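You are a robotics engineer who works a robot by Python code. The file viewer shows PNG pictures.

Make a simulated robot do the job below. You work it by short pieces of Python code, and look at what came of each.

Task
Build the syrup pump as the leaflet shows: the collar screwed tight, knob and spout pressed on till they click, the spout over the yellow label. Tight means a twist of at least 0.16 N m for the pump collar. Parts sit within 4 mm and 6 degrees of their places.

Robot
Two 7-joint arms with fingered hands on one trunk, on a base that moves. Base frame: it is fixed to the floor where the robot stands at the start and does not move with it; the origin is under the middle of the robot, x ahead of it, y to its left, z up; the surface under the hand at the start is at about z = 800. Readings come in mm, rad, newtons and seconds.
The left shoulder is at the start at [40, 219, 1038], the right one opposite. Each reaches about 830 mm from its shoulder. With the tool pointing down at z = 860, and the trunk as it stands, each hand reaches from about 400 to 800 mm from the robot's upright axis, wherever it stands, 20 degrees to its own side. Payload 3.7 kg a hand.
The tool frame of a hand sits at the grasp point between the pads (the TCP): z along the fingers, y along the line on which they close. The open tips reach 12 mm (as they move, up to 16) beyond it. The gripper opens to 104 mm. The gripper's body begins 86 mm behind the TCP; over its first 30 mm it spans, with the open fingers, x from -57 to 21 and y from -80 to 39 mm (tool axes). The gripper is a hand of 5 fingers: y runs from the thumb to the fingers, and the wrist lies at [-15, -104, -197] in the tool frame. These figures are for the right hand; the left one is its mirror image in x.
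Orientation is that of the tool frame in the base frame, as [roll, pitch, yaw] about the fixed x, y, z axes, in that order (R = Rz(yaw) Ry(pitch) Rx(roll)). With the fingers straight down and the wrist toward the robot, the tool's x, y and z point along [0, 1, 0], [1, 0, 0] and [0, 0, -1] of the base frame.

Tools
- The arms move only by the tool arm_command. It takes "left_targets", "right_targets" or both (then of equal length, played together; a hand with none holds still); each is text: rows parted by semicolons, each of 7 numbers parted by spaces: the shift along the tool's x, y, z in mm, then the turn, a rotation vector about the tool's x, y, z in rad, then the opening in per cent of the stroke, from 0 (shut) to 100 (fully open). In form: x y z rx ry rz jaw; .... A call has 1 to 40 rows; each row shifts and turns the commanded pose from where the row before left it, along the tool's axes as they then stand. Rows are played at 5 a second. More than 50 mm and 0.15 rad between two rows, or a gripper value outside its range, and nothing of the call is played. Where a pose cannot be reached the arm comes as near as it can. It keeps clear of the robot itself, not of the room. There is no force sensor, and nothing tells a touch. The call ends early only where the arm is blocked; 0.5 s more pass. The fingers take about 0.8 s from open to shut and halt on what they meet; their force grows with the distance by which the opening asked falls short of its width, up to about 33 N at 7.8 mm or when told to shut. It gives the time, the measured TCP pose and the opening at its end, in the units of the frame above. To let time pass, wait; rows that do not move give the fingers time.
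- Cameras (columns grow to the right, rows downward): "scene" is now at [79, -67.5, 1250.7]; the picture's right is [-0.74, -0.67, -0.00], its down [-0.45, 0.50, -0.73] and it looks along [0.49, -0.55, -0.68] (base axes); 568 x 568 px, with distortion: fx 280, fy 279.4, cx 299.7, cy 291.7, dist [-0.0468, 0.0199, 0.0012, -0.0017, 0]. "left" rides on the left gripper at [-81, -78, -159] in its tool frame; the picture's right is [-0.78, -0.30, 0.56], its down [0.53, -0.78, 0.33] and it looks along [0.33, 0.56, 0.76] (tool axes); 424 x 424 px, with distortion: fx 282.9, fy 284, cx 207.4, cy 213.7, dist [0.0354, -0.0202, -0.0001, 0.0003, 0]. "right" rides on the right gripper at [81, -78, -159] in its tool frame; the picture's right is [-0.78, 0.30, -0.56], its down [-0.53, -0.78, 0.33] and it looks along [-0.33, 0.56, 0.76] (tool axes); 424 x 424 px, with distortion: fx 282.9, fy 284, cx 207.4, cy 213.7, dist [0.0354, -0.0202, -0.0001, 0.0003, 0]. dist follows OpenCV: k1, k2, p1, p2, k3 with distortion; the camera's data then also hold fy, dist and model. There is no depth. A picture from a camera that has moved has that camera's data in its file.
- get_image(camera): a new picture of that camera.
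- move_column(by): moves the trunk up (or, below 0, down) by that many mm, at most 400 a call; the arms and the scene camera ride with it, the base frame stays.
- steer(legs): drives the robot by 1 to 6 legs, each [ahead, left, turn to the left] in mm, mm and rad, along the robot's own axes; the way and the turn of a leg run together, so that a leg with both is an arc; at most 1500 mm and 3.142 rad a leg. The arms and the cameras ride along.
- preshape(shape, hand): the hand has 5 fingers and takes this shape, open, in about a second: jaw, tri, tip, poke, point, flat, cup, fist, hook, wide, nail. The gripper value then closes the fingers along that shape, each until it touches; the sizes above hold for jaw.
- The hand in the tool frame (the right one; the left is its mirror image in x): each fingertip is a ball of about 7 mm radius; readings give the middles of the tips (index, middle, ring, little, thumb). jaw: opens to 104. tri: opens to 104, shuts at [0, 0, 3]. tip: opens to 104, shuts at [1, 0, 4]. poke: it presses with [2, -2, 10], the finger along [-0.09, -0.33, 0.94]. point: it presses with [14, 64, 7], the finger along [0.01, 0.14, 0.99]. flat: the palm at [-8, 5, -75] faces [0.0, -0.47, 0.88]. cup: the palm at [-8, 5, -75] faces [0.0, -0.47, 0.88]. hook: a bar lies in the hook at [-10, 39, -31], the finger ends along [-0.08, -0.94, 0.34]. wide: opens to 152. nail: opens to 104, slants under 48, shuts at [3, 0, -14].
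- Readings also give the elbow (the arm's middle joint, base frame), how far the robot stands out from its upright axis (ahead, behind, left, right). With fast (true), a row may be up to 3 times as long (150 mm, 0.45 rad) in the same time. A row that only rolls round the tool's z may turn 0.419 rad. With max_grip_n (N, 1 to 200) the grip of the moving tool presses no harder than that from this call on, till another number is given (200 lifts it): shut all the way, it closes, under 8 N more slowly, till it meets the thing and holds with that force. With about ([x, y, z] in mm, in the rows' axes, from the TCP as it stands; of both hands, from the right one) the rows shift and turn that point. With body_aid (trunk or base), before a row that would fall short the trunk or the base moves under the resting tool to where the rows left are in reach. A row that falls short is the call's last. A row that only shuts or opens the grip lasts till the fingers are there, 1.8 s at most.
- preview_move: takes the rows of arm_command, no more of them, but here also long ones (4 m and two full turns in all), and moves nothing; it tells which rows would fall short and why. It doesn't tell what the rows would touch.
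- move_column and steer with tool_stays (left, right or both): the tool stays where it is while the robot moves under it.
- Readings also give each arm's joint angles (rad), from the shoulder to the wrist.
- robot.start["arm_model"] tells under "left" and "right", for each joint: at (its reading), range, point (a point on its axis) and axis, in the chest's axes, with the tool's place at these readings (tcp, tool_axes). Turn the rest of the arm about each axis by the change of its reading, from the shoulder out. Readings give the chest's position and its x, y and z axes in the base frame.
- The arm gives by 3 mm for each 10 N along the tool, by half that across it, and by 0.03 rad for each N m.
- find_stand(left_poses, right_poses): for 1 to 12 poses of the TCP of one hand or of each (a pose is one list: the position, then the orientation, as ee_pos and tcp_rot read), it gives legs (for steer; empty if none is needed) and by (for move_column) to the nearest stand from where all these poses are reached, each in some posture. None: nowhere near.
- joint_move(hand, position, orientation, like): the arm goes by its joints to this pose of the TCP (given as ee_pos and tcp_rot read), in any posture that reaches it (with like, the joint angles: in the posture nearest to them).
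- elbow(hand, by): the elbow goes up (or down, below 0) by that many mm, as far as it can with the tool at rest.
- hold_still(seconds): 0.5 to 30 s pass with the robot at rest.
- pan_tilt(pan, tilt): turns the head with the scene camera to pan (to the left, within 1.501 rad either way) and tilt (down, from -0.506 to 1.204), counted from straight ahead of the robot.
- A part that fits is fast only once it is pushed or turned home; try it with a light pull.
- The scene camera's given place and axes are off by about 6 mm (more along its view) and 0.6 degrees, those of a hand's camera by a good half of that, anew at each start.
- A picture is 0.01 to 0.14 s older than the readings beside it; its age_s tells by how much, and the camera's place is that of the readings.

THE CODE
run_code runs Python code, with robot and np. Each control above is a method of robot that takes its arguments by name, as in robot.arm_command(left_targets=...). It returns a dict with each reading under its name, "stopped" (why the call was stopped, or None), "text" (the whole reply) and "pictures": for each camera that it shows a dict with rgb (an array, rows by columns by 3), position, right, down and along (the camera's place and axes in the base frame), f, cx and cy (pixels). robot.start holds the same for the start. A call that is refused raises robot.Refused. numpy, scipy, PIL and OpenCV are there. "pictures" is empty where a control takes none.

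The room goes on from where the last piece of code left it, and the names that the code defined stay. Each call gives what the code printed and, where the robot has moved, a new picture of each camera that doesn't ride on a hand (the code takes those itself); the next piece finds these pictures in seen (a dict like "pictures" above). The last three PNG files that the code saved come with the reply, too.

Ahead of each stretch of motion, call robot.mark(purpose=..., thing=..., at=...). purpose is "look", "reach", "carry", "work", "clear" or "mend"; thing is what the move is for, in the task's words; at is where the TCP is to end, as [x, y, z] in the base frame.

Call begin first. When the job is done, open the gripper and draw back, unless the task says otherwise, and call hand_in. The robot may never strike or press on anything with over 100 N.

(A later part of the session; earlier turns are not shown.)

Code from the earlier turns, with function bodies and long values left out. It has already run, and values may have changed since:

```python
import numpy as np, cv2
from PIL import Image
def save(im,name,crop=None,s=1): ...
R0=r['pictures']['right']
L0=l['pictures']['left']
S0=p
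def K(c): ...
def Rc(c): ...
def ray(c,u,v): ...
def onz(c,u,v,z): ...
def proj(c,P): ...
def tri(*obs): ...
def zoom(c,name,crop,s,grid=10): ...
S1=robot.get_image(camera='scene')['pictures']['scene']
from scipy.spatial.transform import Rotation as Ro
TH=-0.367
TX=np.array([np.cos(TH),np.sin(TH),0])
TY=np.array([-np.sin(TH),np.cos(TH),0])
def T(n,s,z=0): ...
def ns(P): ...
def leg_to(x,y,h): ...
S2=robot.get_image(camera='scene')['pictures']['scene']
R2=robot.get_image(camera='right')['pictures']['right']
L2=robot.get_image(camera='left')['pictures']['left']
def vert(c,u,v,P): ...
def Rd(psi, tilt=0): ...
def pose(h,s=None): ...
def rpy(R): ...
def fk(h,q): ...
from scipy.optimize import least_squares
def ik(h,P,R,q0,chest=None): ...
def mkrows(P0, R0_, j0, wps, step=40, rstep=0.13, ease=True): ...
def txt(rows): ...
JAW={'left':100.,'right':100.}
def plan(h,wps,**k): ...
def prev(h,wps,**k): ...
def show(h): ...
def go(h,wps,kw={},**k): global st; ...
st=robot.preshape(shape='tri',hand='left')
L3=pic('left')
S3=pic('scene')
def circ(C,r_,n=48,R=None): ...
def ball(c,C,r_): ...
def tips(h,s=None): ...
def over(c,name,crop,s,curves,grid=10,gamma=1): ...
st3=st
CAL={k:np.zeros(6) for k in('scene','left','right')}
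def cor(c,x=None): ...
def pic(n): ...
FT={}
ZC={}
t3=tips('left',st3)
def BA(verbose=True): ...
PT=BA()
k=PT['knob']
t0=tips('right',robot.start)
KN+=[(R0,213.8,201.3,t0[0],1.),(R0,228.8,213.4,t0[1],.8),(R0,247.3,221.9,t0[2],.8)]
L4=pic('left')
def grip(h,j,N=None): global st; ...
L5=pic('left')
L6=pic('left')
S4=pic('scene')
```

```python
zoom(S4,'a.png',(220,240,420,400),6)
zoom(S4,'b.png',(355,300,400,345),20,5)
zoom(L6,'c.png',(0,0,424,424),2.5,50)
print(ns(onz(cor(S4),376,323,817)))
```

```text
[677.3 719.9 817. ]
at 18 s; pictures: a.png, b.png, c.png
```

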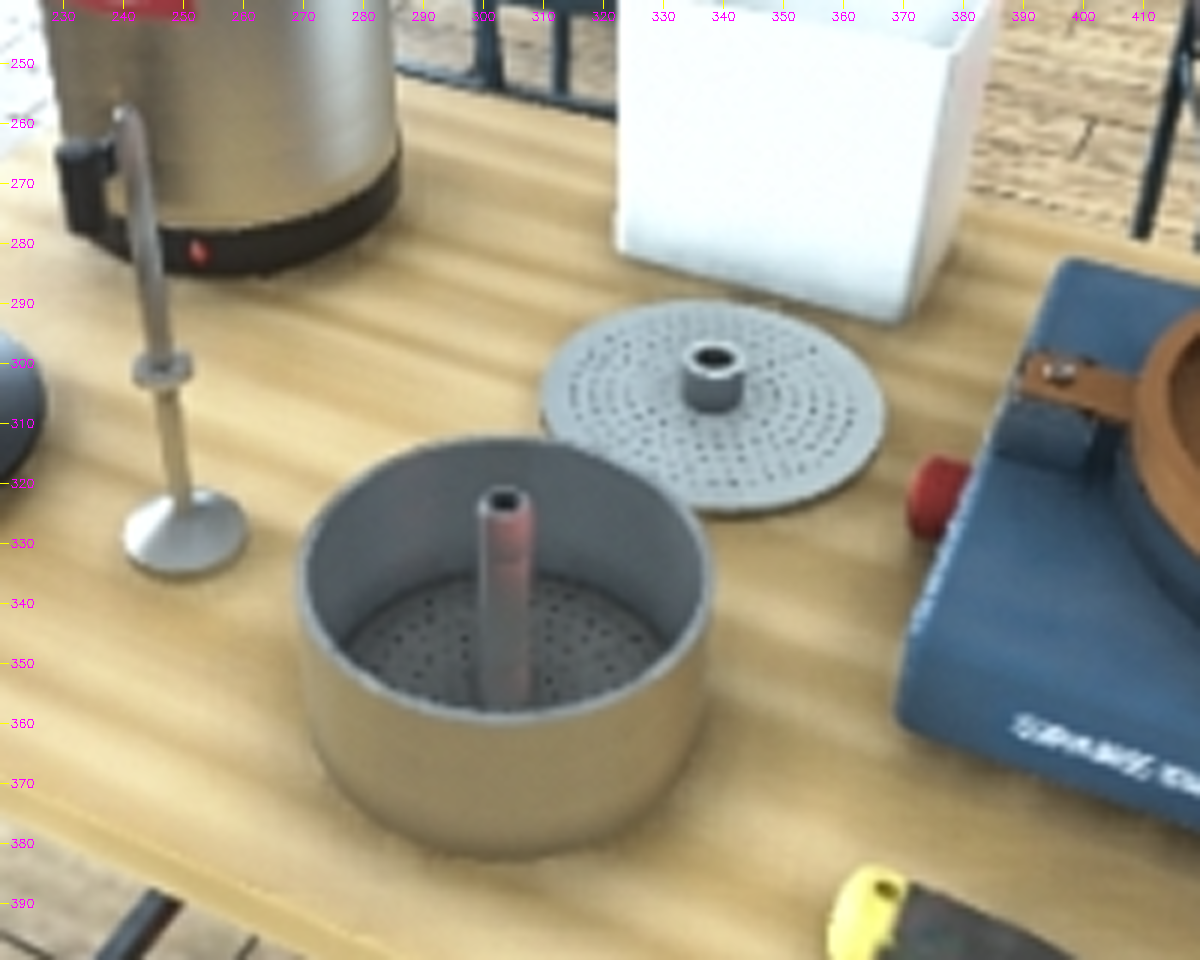

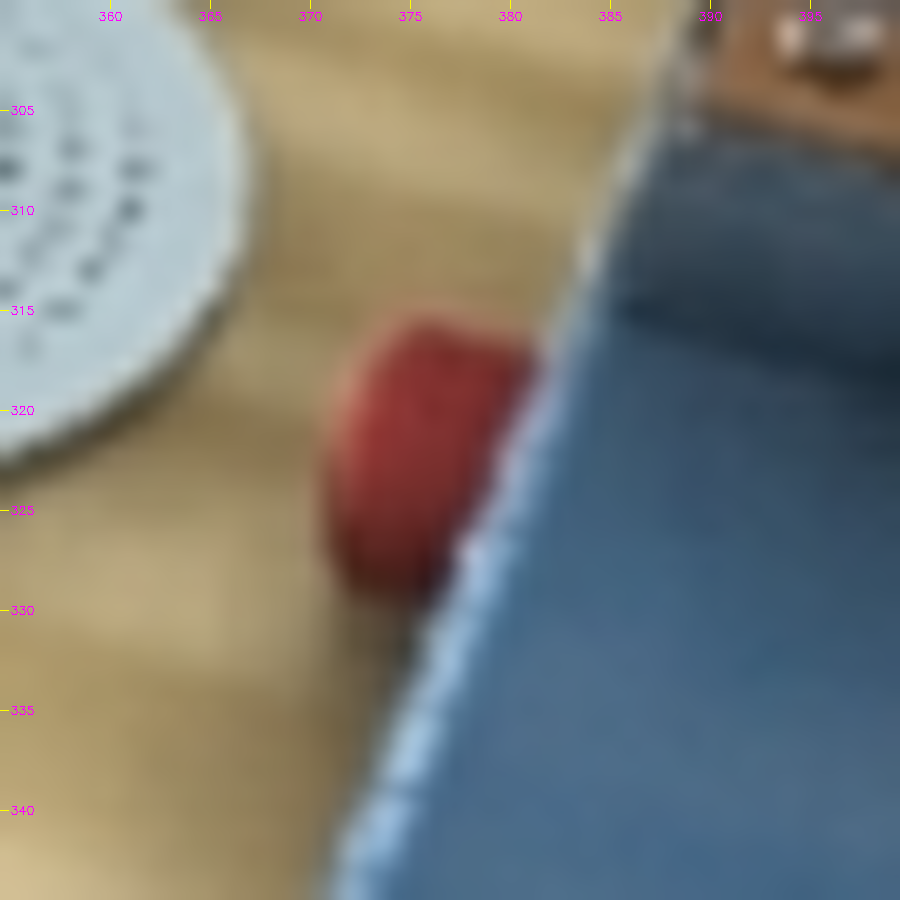

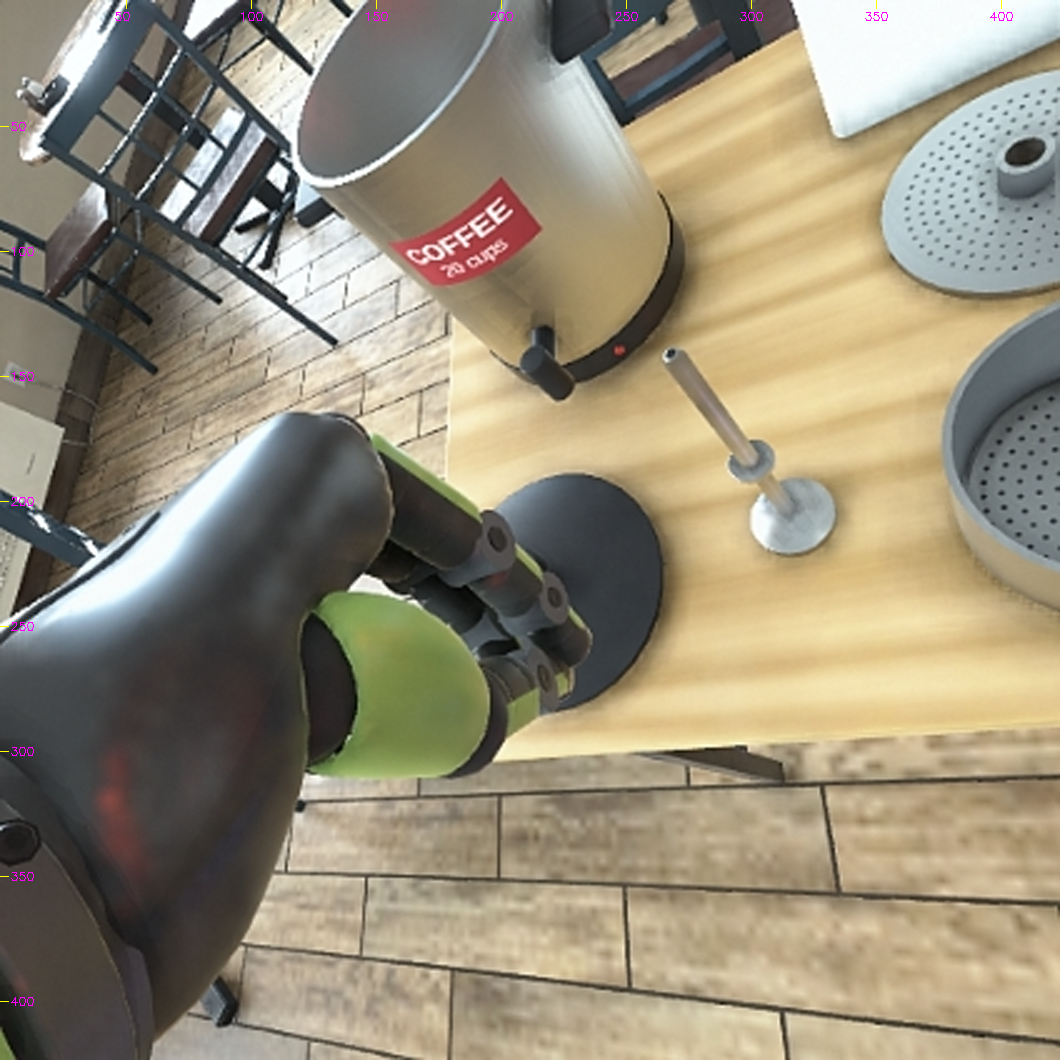

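```python
FT['jar3']=FT['jar3']
FT['scr']=[(S2,395.7,301.3,.6),(L2,206,192,.6)]
FT['wbl']=[(S2,396.5,283,.8),(L2,190.5,152.5,.8)]
FT['stemtop']=[(S4,240.3,258,.7),(L6,267.6,141,.6)]
FT['hub']=[(S4,338.3,299,.5),(L6,409,60,.6)]
FT['led']=[(S4,252.4,281.3,.5),(L6,247.5,139.6,.5)]
PT=BA()
zoom(L2,'a.png',(170,130,300,280),7)
zoom(S4,'b.png',(350,270,450,380),9)
```

```text
scene [ 2.9  0.6 -3.5  2.1 -1.7 12.5]
left [-4.7 -0.7 -1.9 -2.   0.9  1.6]
right [ 2.9 -3.   3.8  2.   2.  -0.7]
kn left [-0.1 -0.3]
kn left [-0.4 -0.3]
kn left [-0.5  0.7]
kn scene [-0.2  0. ]
kn scene [-0.4  0.4]
kn right [0.3 0.7]
kn right [ 0.1 -0.6]
kn right [0.1 0.4]
knob [638.1 944.2 818.9] [[0.1, 0.0], [-0.1, -0.1]]
jarbl [818.5 920.4 800.8] [[0.1, -0.3], [-0.2, 0.5]]
jar1 [815.2 766.9 950.1] [[0.1, 0.2], [-0.1, -0.0]]
jar2 [923.6 763.2 948.5] [[-0.0, -0.1], [0.1, 0.0]]
jar3 [928.7 921.2 950.2] [[-0.1, -0.2], [0.1, 0.0]]
ball [ 627.3 -193.   830.2] [[-0.1, -0.0], [-0.0, 0.1]]
cyl [ 622.2 -280.2  985.3] [[0.4, 0.2], [0.0, -0.3]]
pl [ 507.9 -273.2  894.5] [[-0.0, -0.0], [-0.0, 0.0]]
h1 [ 607.1 -386.2  943.2] [[0.4, 0.1], [0.0, -0.3]]
h2 [ 446.7 -407.8  942. ] [[0.8, 0.1], [-0.0, -0.4]]
h3 [ 460.8 -521.2  942.2] [[-0.0, -0.0], [0.0, 0.0]]
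lfr [ 710.5 -427.9  807. ] [[-0.3, -0.1], [-0.0, 0.2]]
lfl [725.8 -11.1 803.2] [[-0.3, -0.2], [-0.1, 0.3]]
rack [ 427.1 -307.8  823.5] [[-0.2, -0.0], [0.0, 0.1]]
scr [678.7 685.4 892.4] [[-0.1, -0.2], [0.2, 0.0]]
wbl [827.2 702.3 851.4] [[-0.1, -0.3], [0.2, 0.0]]
stemtop [542.8 998.  998.4] [[-0.1, 0.1], [0.0, -0.0]]
hub [723.2 834.  825.6] [[0.1, -0.1], [0.0, 0.1]]
led [ 700.5 1094.1  826.7] [[0.3, -0.2], [-0.1, 0.2]]
at 18 s; pictures: a.png, b.png
```

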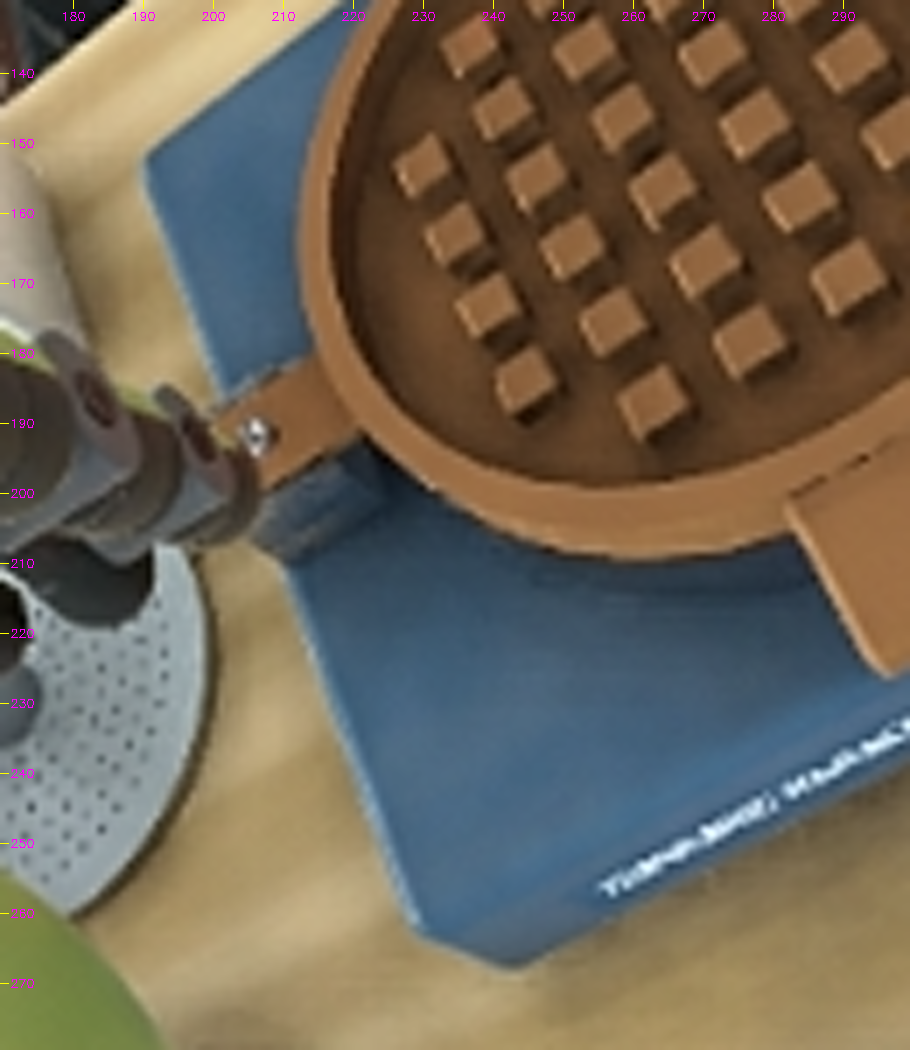

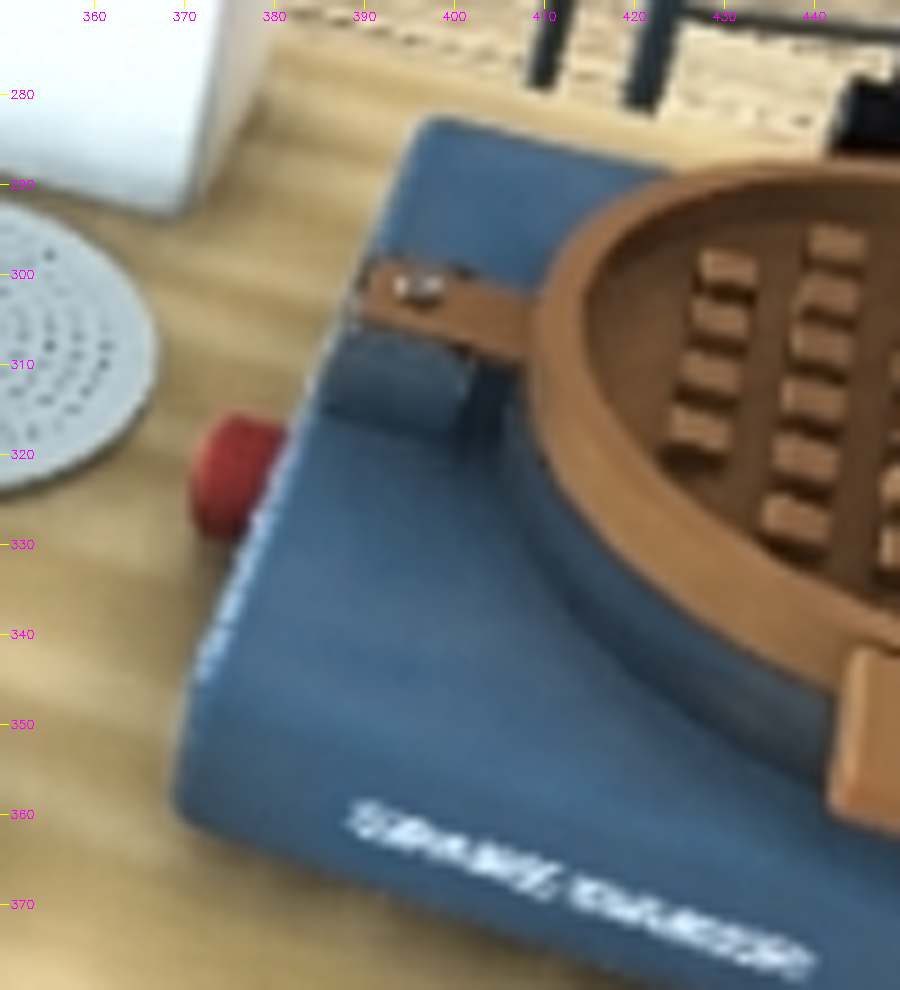

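```python
def Rl(psi,beta=0,alpha=0): return Rd(psi)@Ro.from_rotvec([0,beta,0]).as_matrix()@Ro.from_rotvec([alpha,0,0]).as_matrix()
robot.mark(purpose="mend",thing="knob",at=list(map(float,T(677,720,817))))
st=robot.preshape(shape='tip',hand='left');JAW['left']=100.;print(st['left_fingertips'],st['left_grip_width'])
w=[(T(600,830,1040),Rl(.15,-.25),70),(T(675,755,885),Rl(0,-.52),60)]
go('left',w)
print(st['left_fingertips'])
L7=pic('left');S5=pic('scene')
over(cor(L7),'a.png',(0,0,424,424),2.5,[ball(cor(L7),t,7) for t in tips('left')],50)
zoom(L7,'b.png',(170,190,290,310),9)
```

```text
[[-1.4, 57.6, 3.5], [9.6, -4.1, -45.7], [24.7, -6.1, -58.9], [36.9, -7.9, -63.0], [-0.4, -56.6, 3.3]] 92.1
left ns [676.  757.4 884.5] psi 0.2 z [ 0.001 -0.498] w 64.7 q [1.546, 0.689, -1.497, 1.333, 1.485, -0.817, 0.838] elb [ 323.9 1028.1 1036.1] chest 1039.2 stop None
  err [ 1.   2.4 -0.5] t 23.4
[[0.2, 38.7, 3.9], [9.3, -3.9, -47.1], [25.0, -6.5, -55.4], [36.9, -8.1, -61.9], [0.3, -38.8, 3.9]]
at 23 s; pictures: scene, a.png, b.png
```

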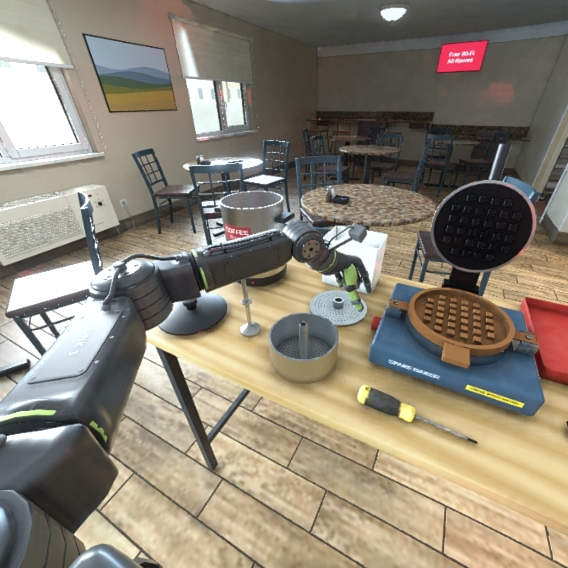

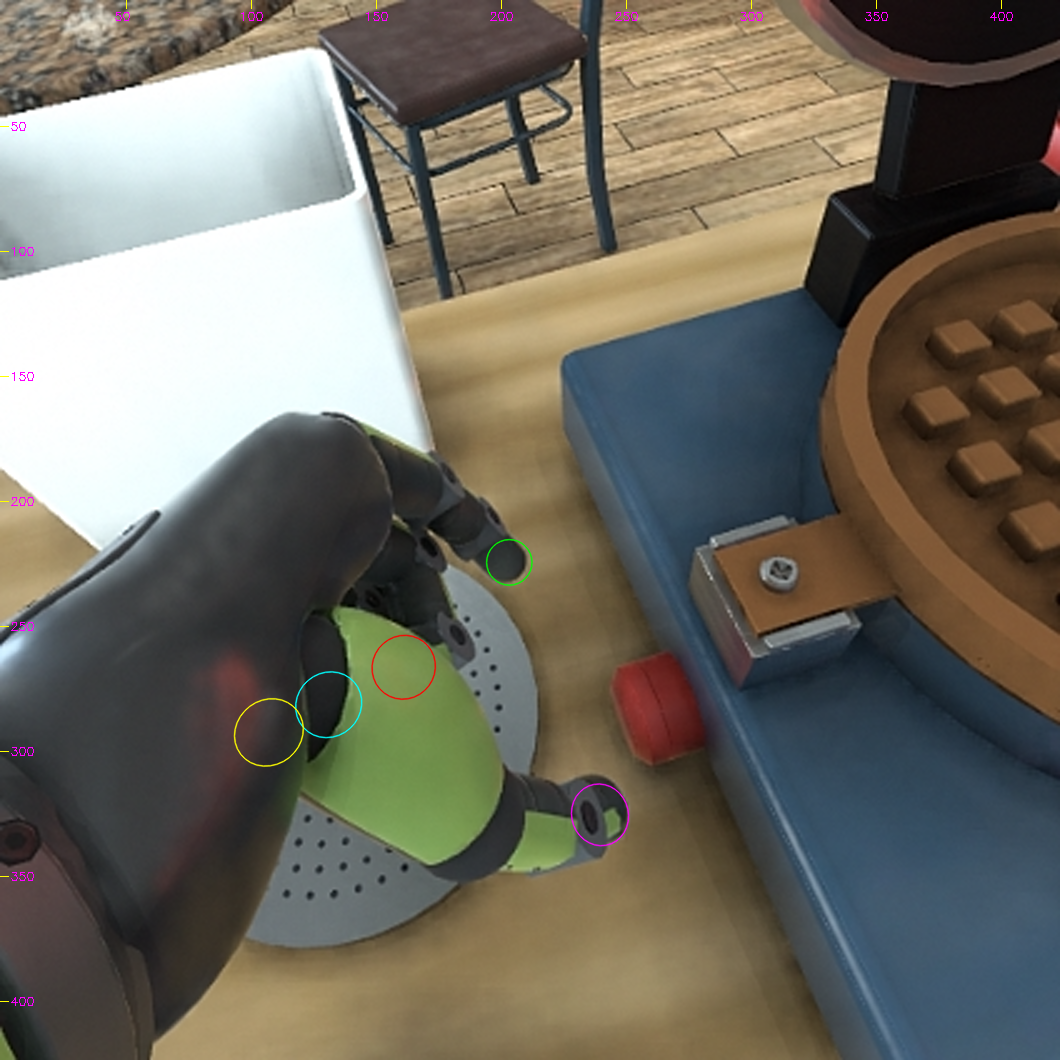

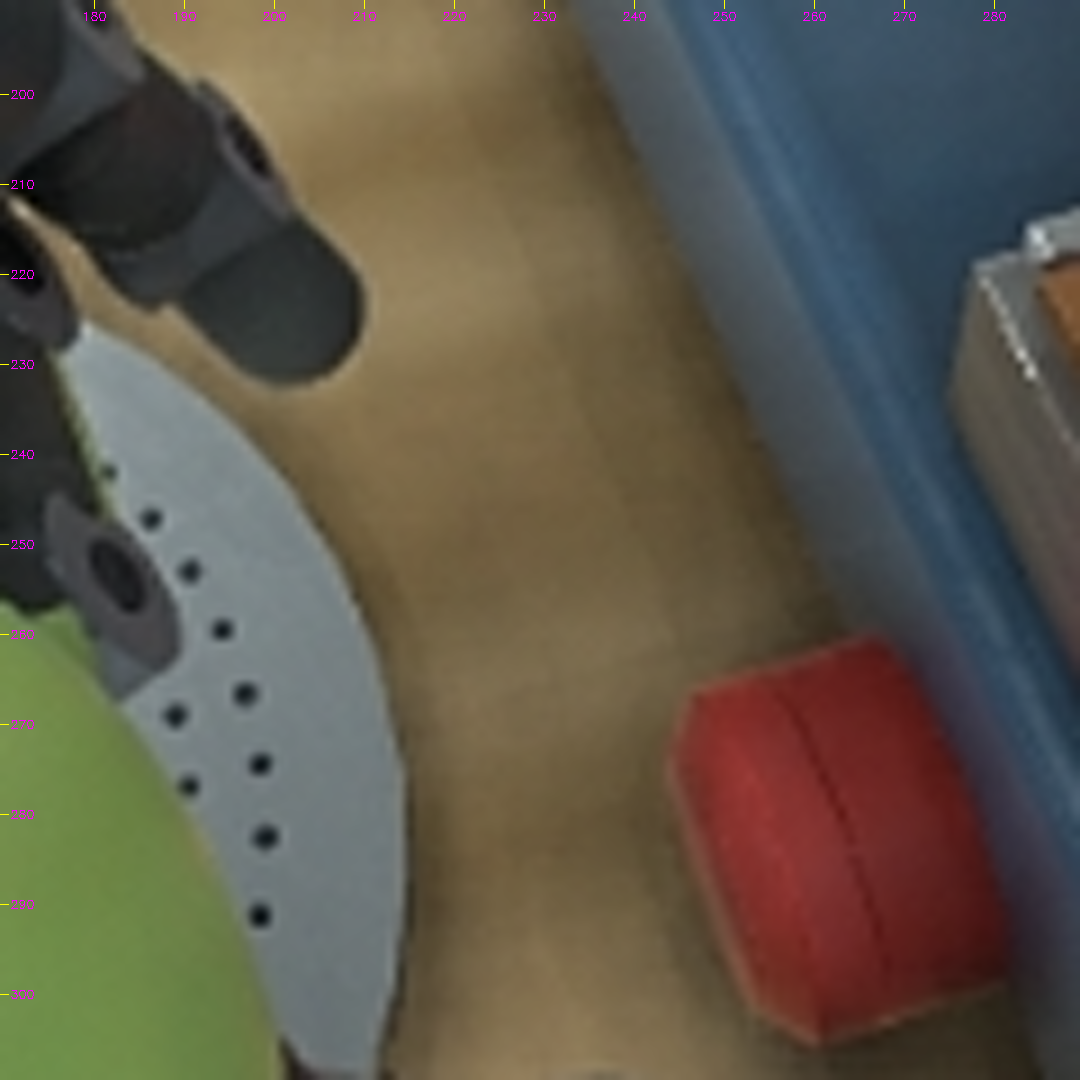

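```python
t7=tips('left');KN+=[(L7,201.6,223.6,t7[0],.8)]
FT['scr']+=[(L7,311.3,228.3,.6)]
FT['wbl']+=[(L7,225.5,142,1.)]
FT['jar1']+=[(L7,146.5,76.5,1.)];FT['jar2']+=[(L7,130,19,1.)]
PT=BA()
def cylc(C,ax,prof):
    ax=np.array(ax,float);ax/=np.linalg.norm(ax);a=np.cross(ax,[0.3,0.1,1.]) if abs(ax[2])<.9 else np.cross(ax,[1.,0,0]);a/=np.linalg.norm(a);b=np.cross(ax,a)
    return [circ(np.array(C)+ax*h,r_,48,np.column_stack([a,b,ax])) for h,r_ in prof]
c7=cor(L7);s5=cor(S5)
print([ns(onz(c7,u,v,817)) for u,v in [(255.5,265),(268.5,301.5),(266.5,260),(281,298.5),(246,267),(260.5,305.5),(243.7,274),(253,300)]])
print([ns(onz(c7,u,v,800)) for u,v in [(232,190),(262,255),(285,309)]])
C=T(677,702,817)
cv=cylc(C,TY,[(0,17),(12,17),(20,17),(25,12)])
over(c7,'a.png',(230,245,300,320),14,cv)
over(s5,'b.png',(360,305,395,340),25,cv,5)
```

```text
scene [ 2.   0.6 -4.2  1.3 -0.2 16.3]
left [-5.1 -1.3 -2.8 -4.8  4.1  1.6]
right [ 2.9 -3.1  3.   0.8  2.  -0.5]
kn left [-0.5 -0.4]
kn left [-0.7 -0.5]
kn left [-0.9  0.1]
kn scene [-0.3 -0.2]
kn scene [-0.5  0.3]
kn right [0.3 0.6]
kn right [ 0.1 -0.7]
kn right [0.  0.2]
kn left [1.3 0.7]
knob [637.9 943.7 818.3] [[-0.0, -0.0], [0.0, 0.0]]
jarbl [818.8 919.5 800.5] [[0.1, -0.2], [-0.2, 0.3]]
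jar1 [808.4 763.7 951.9] [[0.5, 0.3], [0.2, 0.3], [-0.5, -0.4]]
jar2 [917.6 760.5 949. ] [[0.1, 0.1], [0.5, 0.2], [-0.5, -0.5]]
jar3 [923.2 917.8 951.1] [[-0.0, -0.1], [0.0, 0.0]]
ball [ 626.7 -193.1  830.3] [[-0.1, -0.0], [-0.0, 0.1]]
cyl [ 621.7 -280.4  985.4] [[0.3, 0.1], [0.0, -0.2]]
pl [ 507.4 -273.2  894.2] [[-0.0, -0.0], [-0.0, 0.0]]
h1 [ 606.8 -386.6  942.6] [[0.3, 0.1], [0.0, -0.2]]
h2 [ 446.2 -408.3  941. ] [[0.7, 0.1], [-0.0, -0.4]]
h3 [ 460.4 -522.6  940.6] [[-0.1, 0.0], [0.0, 0.0]]
lfr [ 710.3 -428.7  806.1] [[-0.4, -0.1], [-0.0, 0.3]]
lfl [724.7 -11.7 804.3] [[-0.3, -0.2], [-0.1, 0.2]]
rack [ 426.5 -307.7  822.7] [[-0.1, -0.0], [0.0, 0.1]]
scr [679.3 685.6 889.7] [[-0.5, -0.1], [0.2, -0.0], [0.1, -0.1]]
wbl [822.8 700.5 853.1] [[0.1, -0.4], [0.2, 0.0], [-0.1, 0.1]]
stemtop [541.9 997.1 999. ] [[-0.1, 0.1], [0.0, -0.0]]
hub [721.7 832.8 826.1] [[0.2, -0.2], [-0.0, 0.2]]
led [ 697.4 1091.8  828.6] [[0.2, -0.1], [-0.0, 0.1]]
[array([694.5, 717.3, 817. ]), array([659.9, 719.9, 817. ]), array([695.7, 705.8, 817. ]), array([658.8, 708.8, 817. ]), array([695.6, 726.3, 817. ]), array([658.9, 727.7, 817. ]), array([690. , 730.9, 817. ]), array([665.3, 731.9, 817. ])]
[array([798.3, 703. , 800. ]), array([708.8, 703.4, 800. ]), array([653.2, 705.4, 800. ])]
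at 23 s; pictures: a.png, b.png
```

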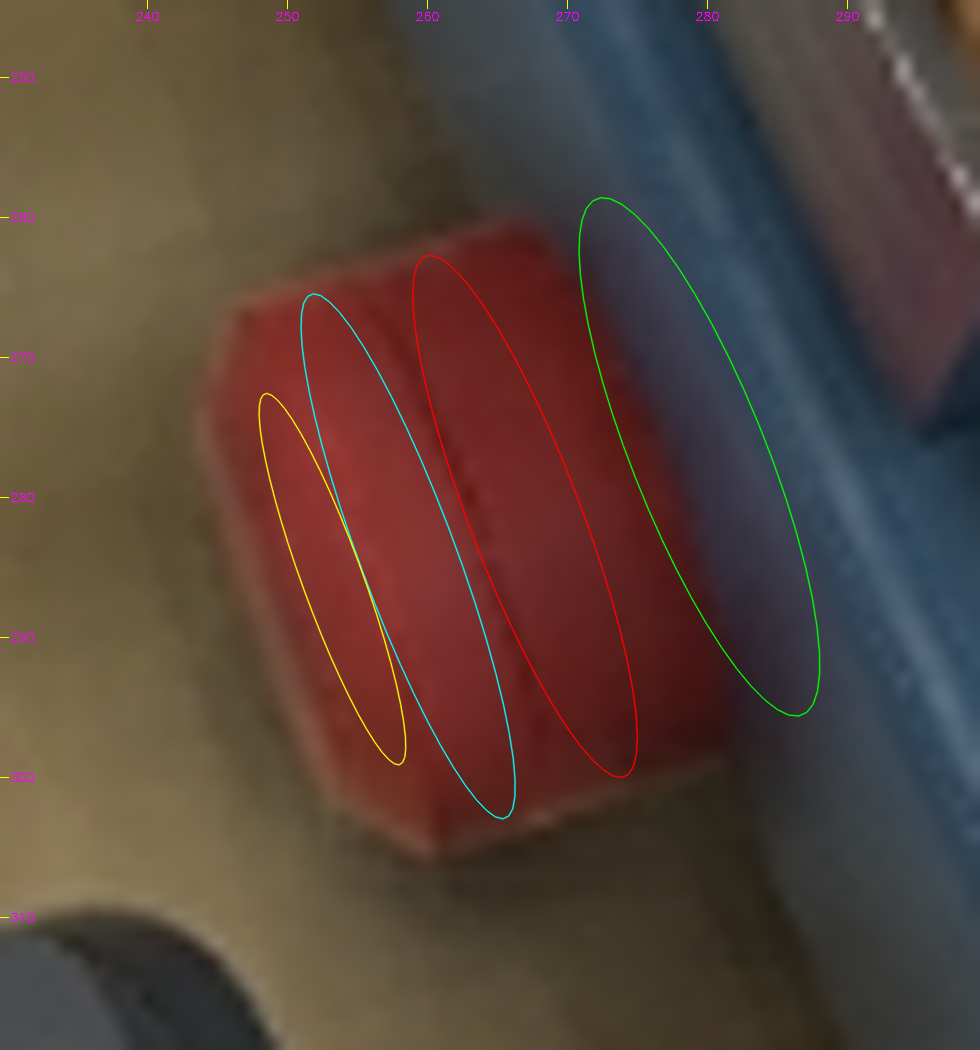

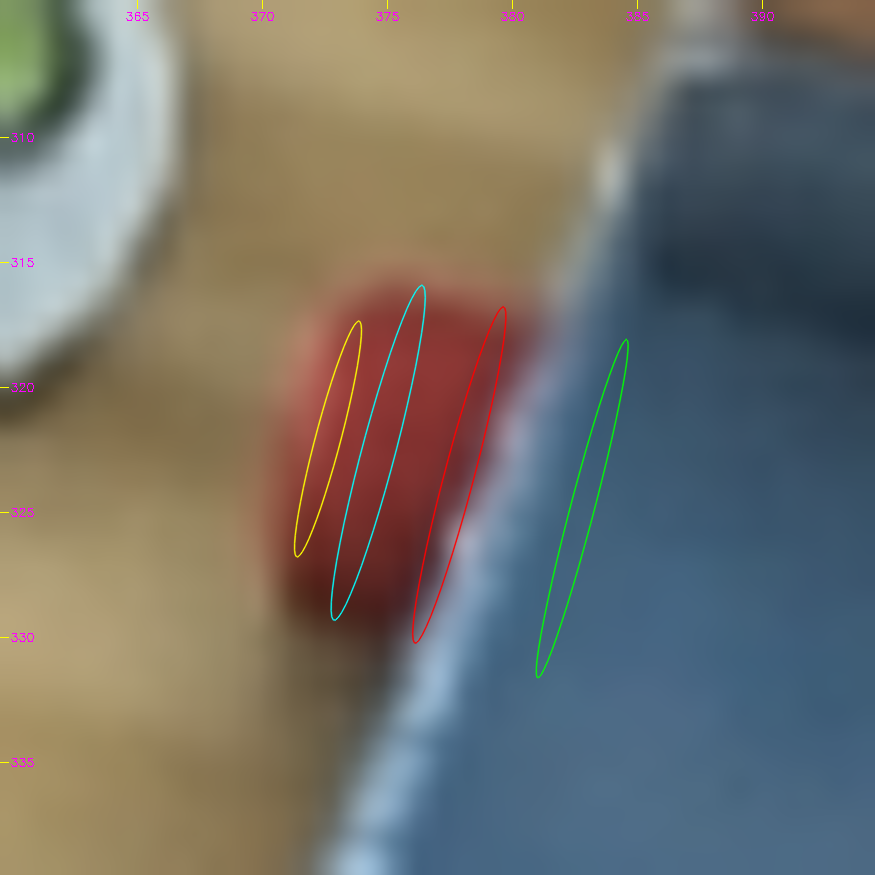

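```python
Rk=Rl(-.05,-.52)
go('left',[(T(677.3,738,845),Rk,54,28),(T(677.3,723.5,820.3),Rk,52,15)])
print(st['left_fingertips'],[ns(t) for t in tips('left')])
L8=pic('left');c8=cor(L8)
C=T(677,707,818);ax=TY+.05*TX
KP=[(0,18),(11.5,18),(20,18),(24,13)]
over(c8,'a.png',(160,180,300,350),7,cylc(C,ax,KP)+[ball(c8,t,7) for t in tips('left')[::4]])
```

```text
left ns [677.5 720.8 820.8] psi -2.7 z [-0.026 -0.495] w 54.6 q [1.457, 0.606, -1.548, 1.283, 1.45, -0.702, 0.824] elb [ 335.8 1003.8 1005.8] chest 1037.0 stop None
  err [ 0.2 -2.7  0.5] t 24.9
[[0.4, 33.8, 3.8], [9.3, -3.9, -47.1], [25.0, -6.5, -55.4], [35.8, -8.0, -62.3], [0.2, -35.0, 3.2]] [array([711.2, 717.7, 817.2]), array([675.2, 752.4, 857.1]), array([673.4, 770.2, 856.5]), array([672.5, 783.1, 857.2]), array([642.4, 721. , 818. ])]
at 25 s; pictures: scene, a.png
```

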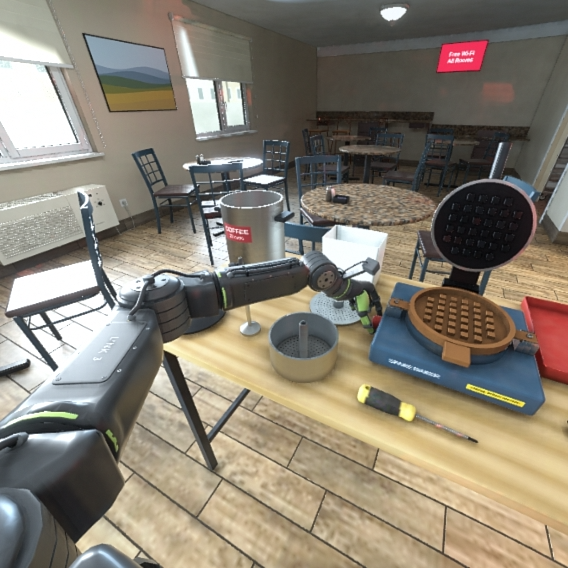

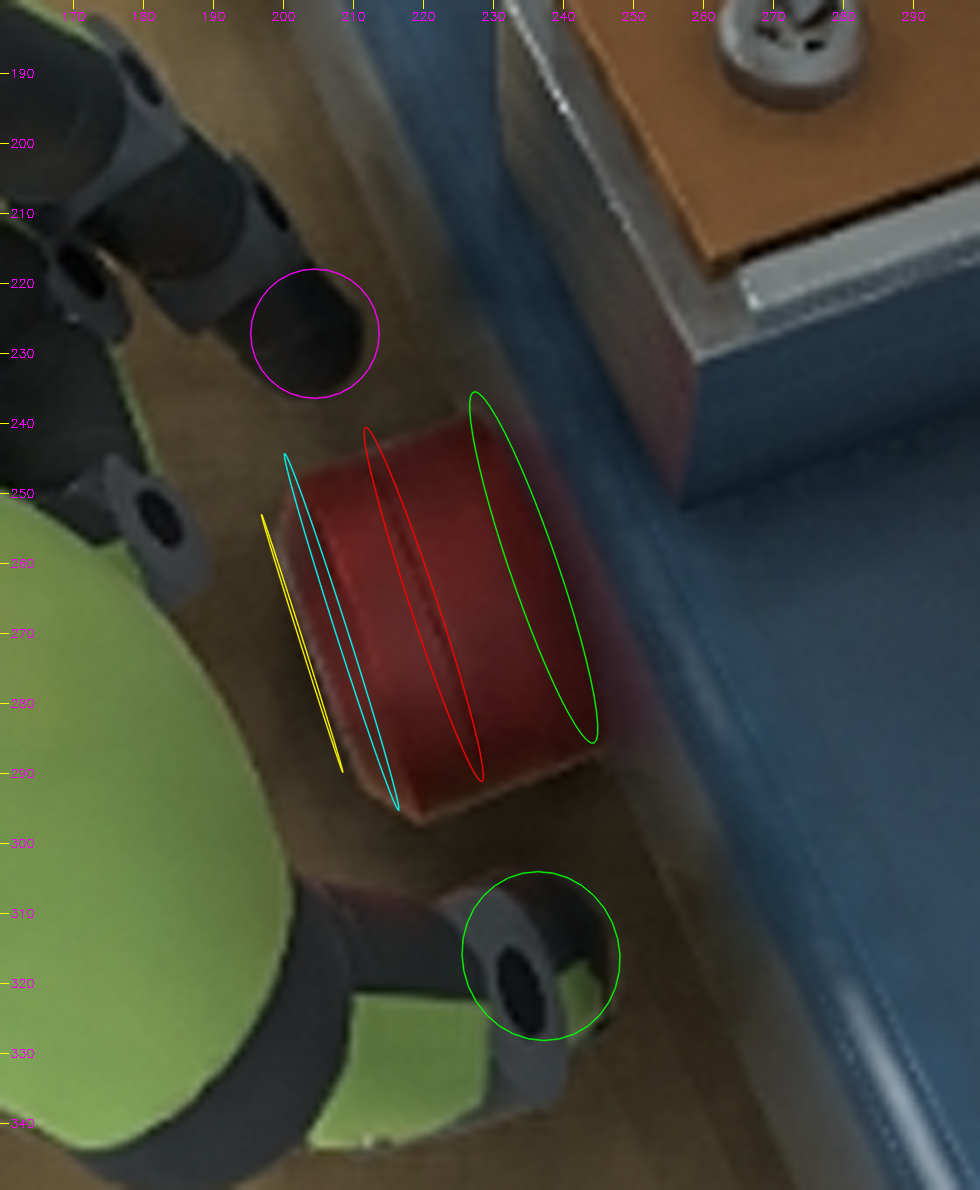

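```python
CMD={h:pose(h) for h in('left','right')}
def plan(h,wps,**k):
    P,R=CMD[h];return mkrows(P,R,JAW[h],wps,**k)
def apply(h,rows):
    P,R=CMD[h];P=P.copy()
    for r_ in rows: P=P+R@r_[:3];R=R@Ro.from_rotvec(r_[3:6]).as_matrix()
    CMD[h]=(P,R);JAW[h]=float(rows[-1][6])
def run(h,rows,**kw):
    global st
    rows=[np.array(r_,float) for r_ in rows];assert len(rows)<=40,len(rows)
    st=robot.arm_command(**{h+'_targets':txt(rows)},**kw);apply(h,rows);show(h)
    P,R=pose(h);print('  err',(ns(P)-ns(CMD[h][0])).round(1),'rot',Ro.from_matrix(CMD[h][1].T@R).as_rotvec().round(3),'t',st['time_s'])
    if st['stopped']: print(st['text']);CMD[h]=pose(h)
def go(h,wps,kw={},**k): run(h,plan(h,wps,**k),**kw)
run('left',[[0,-1.5,0,0,0,0,48],[0,0,0,0,0,0,0]],max_grip_n=5)
print(st['left_fingertips']);L9=pic('left')
P=CMD['left'][0]
go('left',[(P+T(0,5,14),None,0,6)],ease=False)
print(st['left_fingertips']);L10=pic('left')
zoom(L9,'a.png',(170,200,280,330),7);zoom(L10,'b.png',(170,200,280,330),7)
```

```text
left ns [674.9 721.5 820.2] psi -2.7 z [-0.026 -0.495] w 31.0 q [1.457, 0.611, -1.548, 1.292, 1.445, -0.702, 0.831] elb [ 333.8 1005.1 1009.9] chest 1037.0 stop None
  err [-1.1  0.6 -0.6] rot [0. 0. 0.] t 26.6
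[[-0.2, 21.0, 4.3], [8.1, -4.1, -51.0], [24.4, -7.2, -59.5], [36.1, -7.4, -65.2], [0.1, -24.0, 2.7]]
left ns [676.2 726.2 835.2] psi -2.7 z [-0.026 -0.495] w 29.4 q [1.477, 0.623, -1.532, 1.297, 1.463, -0.731, 0.817] elb [ 331.7 1007.9 1012.7] chest 1037.0 stop None
  err [0.2 0.3 0.4] rot [0. 0. 0.] t 27.7
[[-0.2, 21.0, 4.3], [8.1, -3.2, -57.2], [25.2, -6.1, -64.3], [37.4, -5.9, -68.4], [0.1, -24.0, 2.7]]
at 28 s; pictures: scene, a.png, b.png
```

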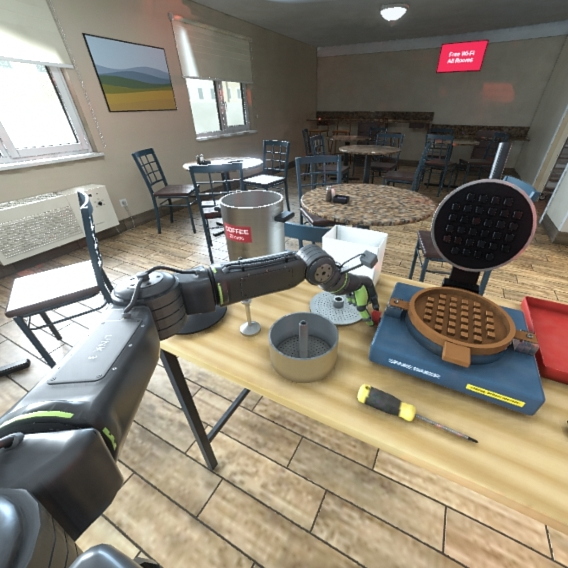

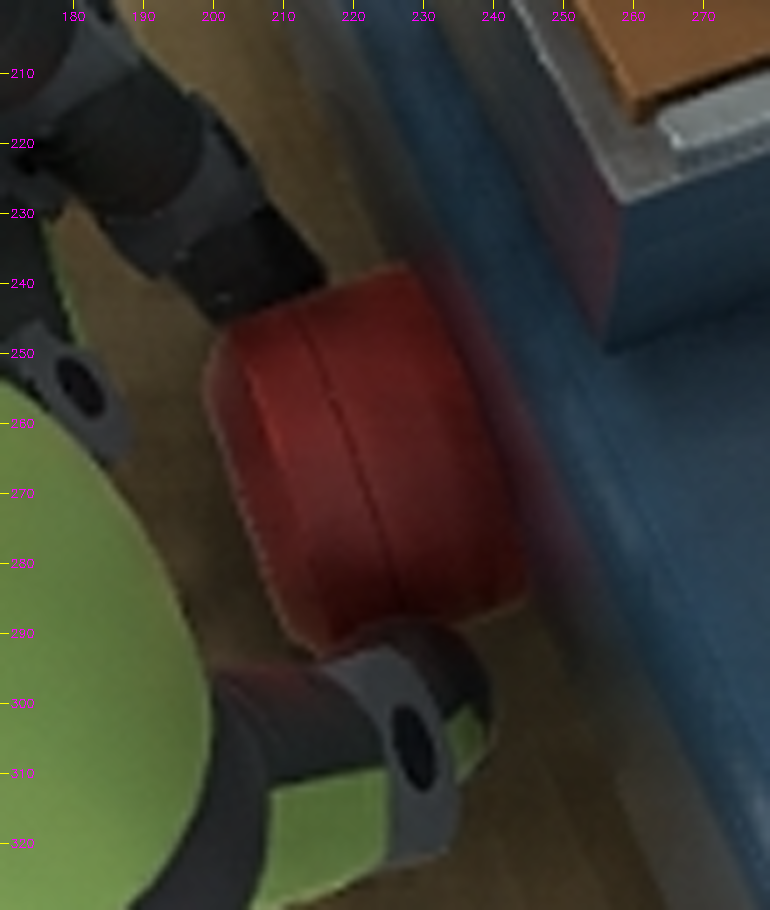

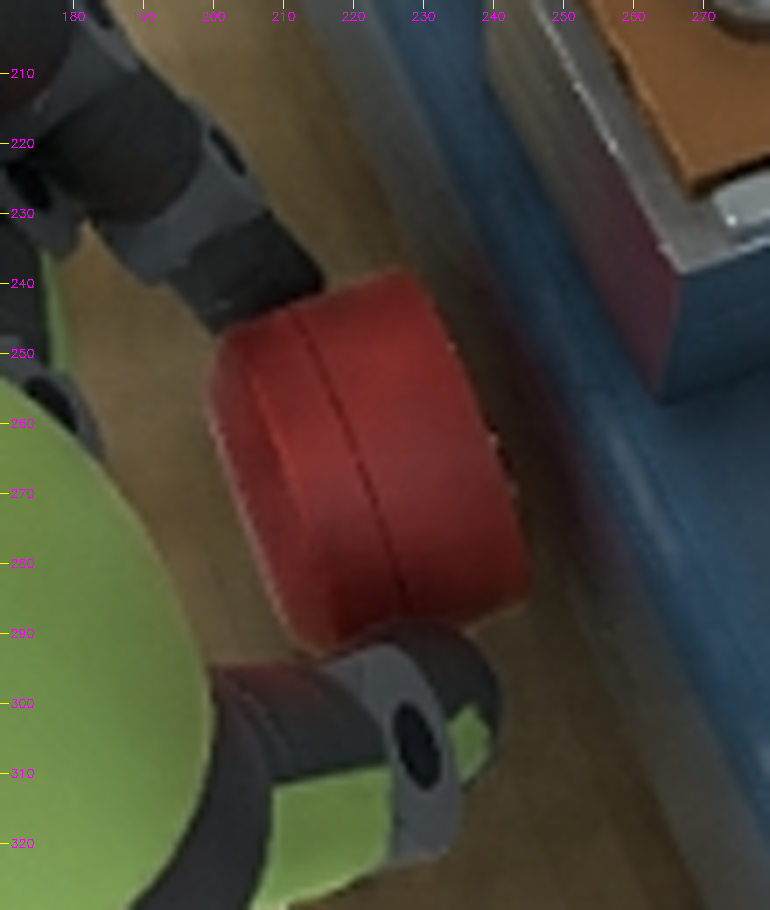

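```python
robot.mark(purpose="carry",thing="knob",at=list(map(float,T(560,790,1040))))
go('left',[(T(665,770,915),Rl(0,-.35),0,14)])
print(st['left_fingertips']);L11=pic('left')
import time;time.sleep(2.5)
L12=pic('left')
a=np.hstack([zoom(c,'a.png',(180,215,265,320),5) for c in (L10,L11,L12)]);Image.fromarray(a).save('a.png')
```

```text
left ns [663.6 771.3 914.9] psi -0.4 z [-0.002 -0.349] w 29.5 q [1.686, 0.688, -1.564, 1.381, 1.443, -0.967, 0.857] elb [ 324.  1027.1 1065.9] chest 1035.1 stop None
  err [-1.4  1.3 -0.1] rot [ 0.002 -0.007  0.006] t 29.9
[[-0.2, 21.0, 4.3], [8.1, -3.2, -57.2], [25.1, -5.1, -64.6], [37.4, -5.9, -68.4], [1.7, -24.0, 2.5]]
at 30 s; pictures: scene, a.png
```

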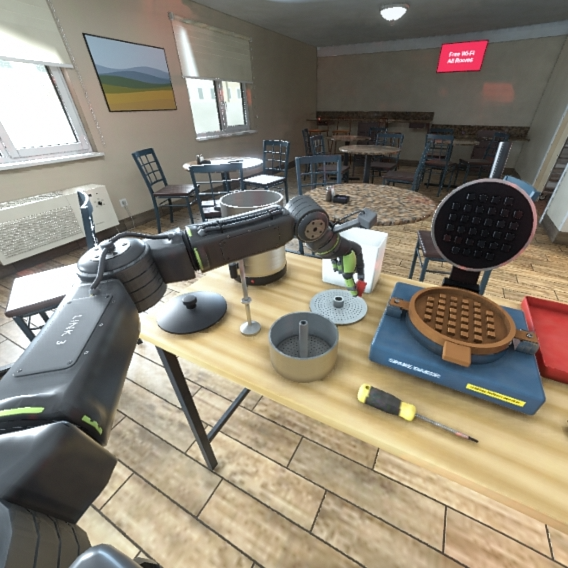

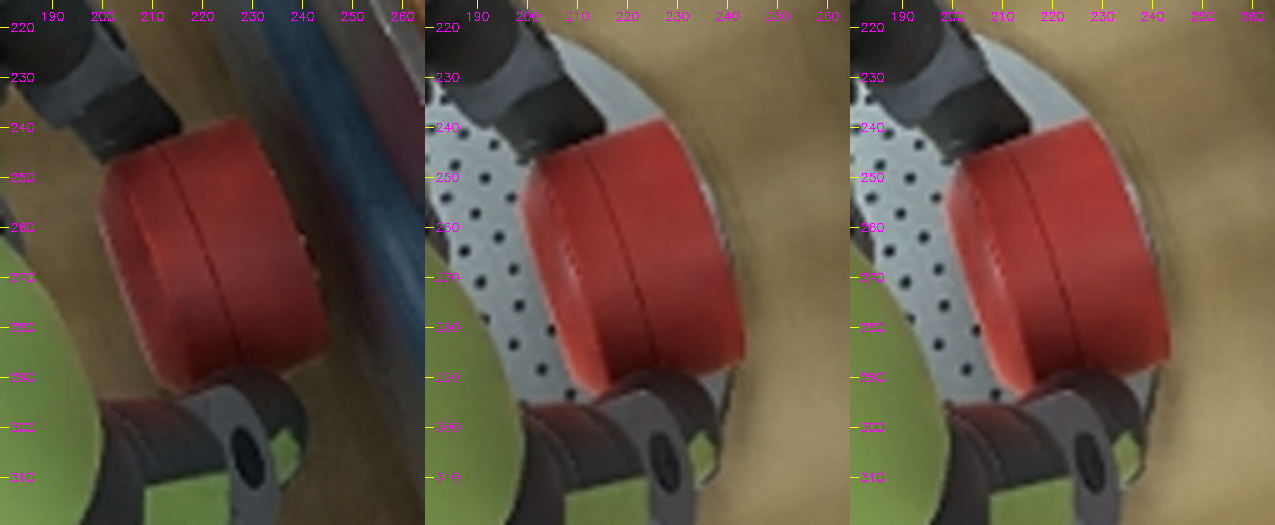

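```python
print('lid', ns(tri((cor(S2),484,226),(cor(L2),190,28))[0]),'chair',ns(onz(cor(S4),132,343,0)),ns(onz(cor(S4),60,372,0)))
H=TH+np.radians(25);g=T(100,860)
print(ik('right',T(866,841,945),Rd(-.03),st['right_joint angles'],chest=[g[0],g[1],1037,H]))
go('left',[(T(610,800,1040),Rl(0.05,-.3),0,30),(T(430,920,1060),Rl(.2,-.25),0,35)])
print(st['left_fingertips']);L13=pic('left')
def drive(legs):
    global st
    old={h:pose(h) for h in CMD};st=robot.steer(legs=legs)
    for h in CMD: CMD[h]=pose(h);show(h)
    x,y,h_=st['robot x, y, heading'];print('robot',ns([x,y,0]),np.degrees(h_-TH),st['stopped'],st['stands out'])
zoom(L13,'a.png',(180,215,265,320),5)
```

```text
lid [ 781.7  552.3 1056.7] chair [ 813.9 2209.6    0. ] [ 467.4 2387.9    0. ]
(array([-1.14,  2.56,  1.03,  0.99,  1.54, -1.07,  0.9 ]), 5.7, array([ 525.1,  641.3, 1142.9]), array([ 755. ,  823.6, 1140.5]))
left ns [ 428.5  923.2 1057.7] psi 11.1 z [ 0.055 -0.246] w 29.0 q [2.119, 1.349, -1.407, 2.075, 1.618, -1.553, 1.026] elb [ 140.1 1142.4 1086.1] chest 1038.4 stop None
  err [-1.5  3.2 -2.3] rot [-0.005 -0.005  0.008] t 33.2
[[-0.2, 21.0, 4.3], [8.1, -3.2, -57.2], [25.1, -5.1, -64.6], [37.4, -5.9, -68.4], [0.6, -23.7, 3.4]]
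at 33 s; pictures: scene, a.png
```

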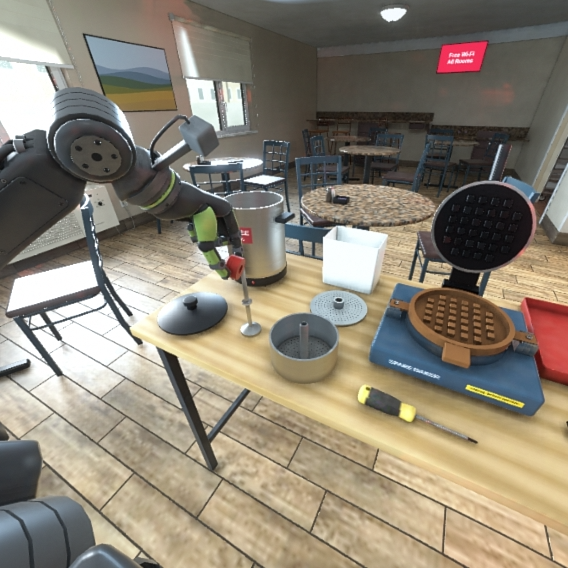

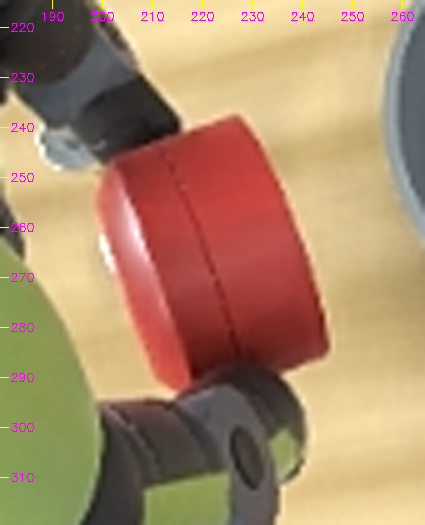

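```python
ch=[g[0],g[1],1037,H]
qh,e,el,wr=ik('right',T(864,841,1030),Rd(-.03),[2.0,.6,-1.5,1.1,1.3,-1.4,.9],chest=ch);print(qh,e,el,wr)
print(ik('right',T(866,841,945),Rd(-.03),qh,chest=ch))
def jpath(h,q0,q1,ch=None,n=10):
    if ch is None: C=np.array(st['chest position']);A=np.array(st['chest axes']).T
    else: C=np.array(ch[:3]);A=Ro.from_euler('z',ch[3]).as_matrix()
    for f in np.linspace(0,1,n+1):
        p_,R_,pts=fk(h,np.array(q0)*(1-f)+np.array(q1)*f);z=A@R_[:,2]
        print(ns(A@p_+C).round(),np.round([z@TX,z@TY,z[2]],2),'elb',ns(A@pts[3]+C).round(),'wr',ns(A@pts[5]+C).round())
jpath('right',st['right_joint angles'],qh,ch)
```

```text
[ 1.91  0.51 -1.59  0.74  1.25 -1.39  0.68] 0.0 [ 530.7  670.6 1133.6] [ 759.1  829.1 1227.2]
(array([ 1.78,  0.61, -1.62,  0.93,  1.2 , -1.28,  0.82]), 0.0, array([ 538.5,  644.2, 1093.9]), array([ 761.1,  829.1, 1142.3]))
[ 597.  548. 1155.] [ 0.  0. -1.] elb [ 314.  397. 1153.] wr [ 508.  490. 1352.]
[ 631.  523. 1111.] [-0.05  0.18 -0.98] elb [ 332.  388. 1109.] wr [ 547.  442. 1302.]
[ 667.  520. 1062.] [-0.11  0.32 -0.94] elb [ 358.  392. 1070.] wr [ 590.  420. 1247.]
[ 703.  539. 1015.] [-0.17  0.41 -0.89] elb [ 389.  406. 1040.] wr [ 637.  425. 1196.]
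[736. 576. 974.] [-0.24  0.46 -0.86] elb [ 423.  430. 1020.] wr [ 683.  455. 1154.]
[766. 625. 945.] [-0.29  0.46 -0.84] elb [ 458.  462. 1011.] wr [ 723.  504. 1129.]
[791. 679. 929.] [-0.32  0.42 -0.85] elb [ 489.  500. 1016.] wr [ 755.  567. 1120.]
[812. 731. 928.] [-0.31  0.35 -0.88] elb [ 514.  542. 1032.] wr [ 775.  636. 1127.]
[831. 777. 943.] [-0.26  0.24 -0.93] elb [ 530.  585. 1059.] wr [ 782.  706. 1149.]
[848. 813. 976.] [-0.16  0.12 -0.98] elb [ 536.  629. 1094.] wr [ 777.  771. 1183.]
[ 864.  839. 1029.] [-0.   -0.01 -1.  ] elb [ 531.  670. 1134.] wr [ 759.  829. 1227.]
at 33 s; pictures: none, as the robot has not moved
```

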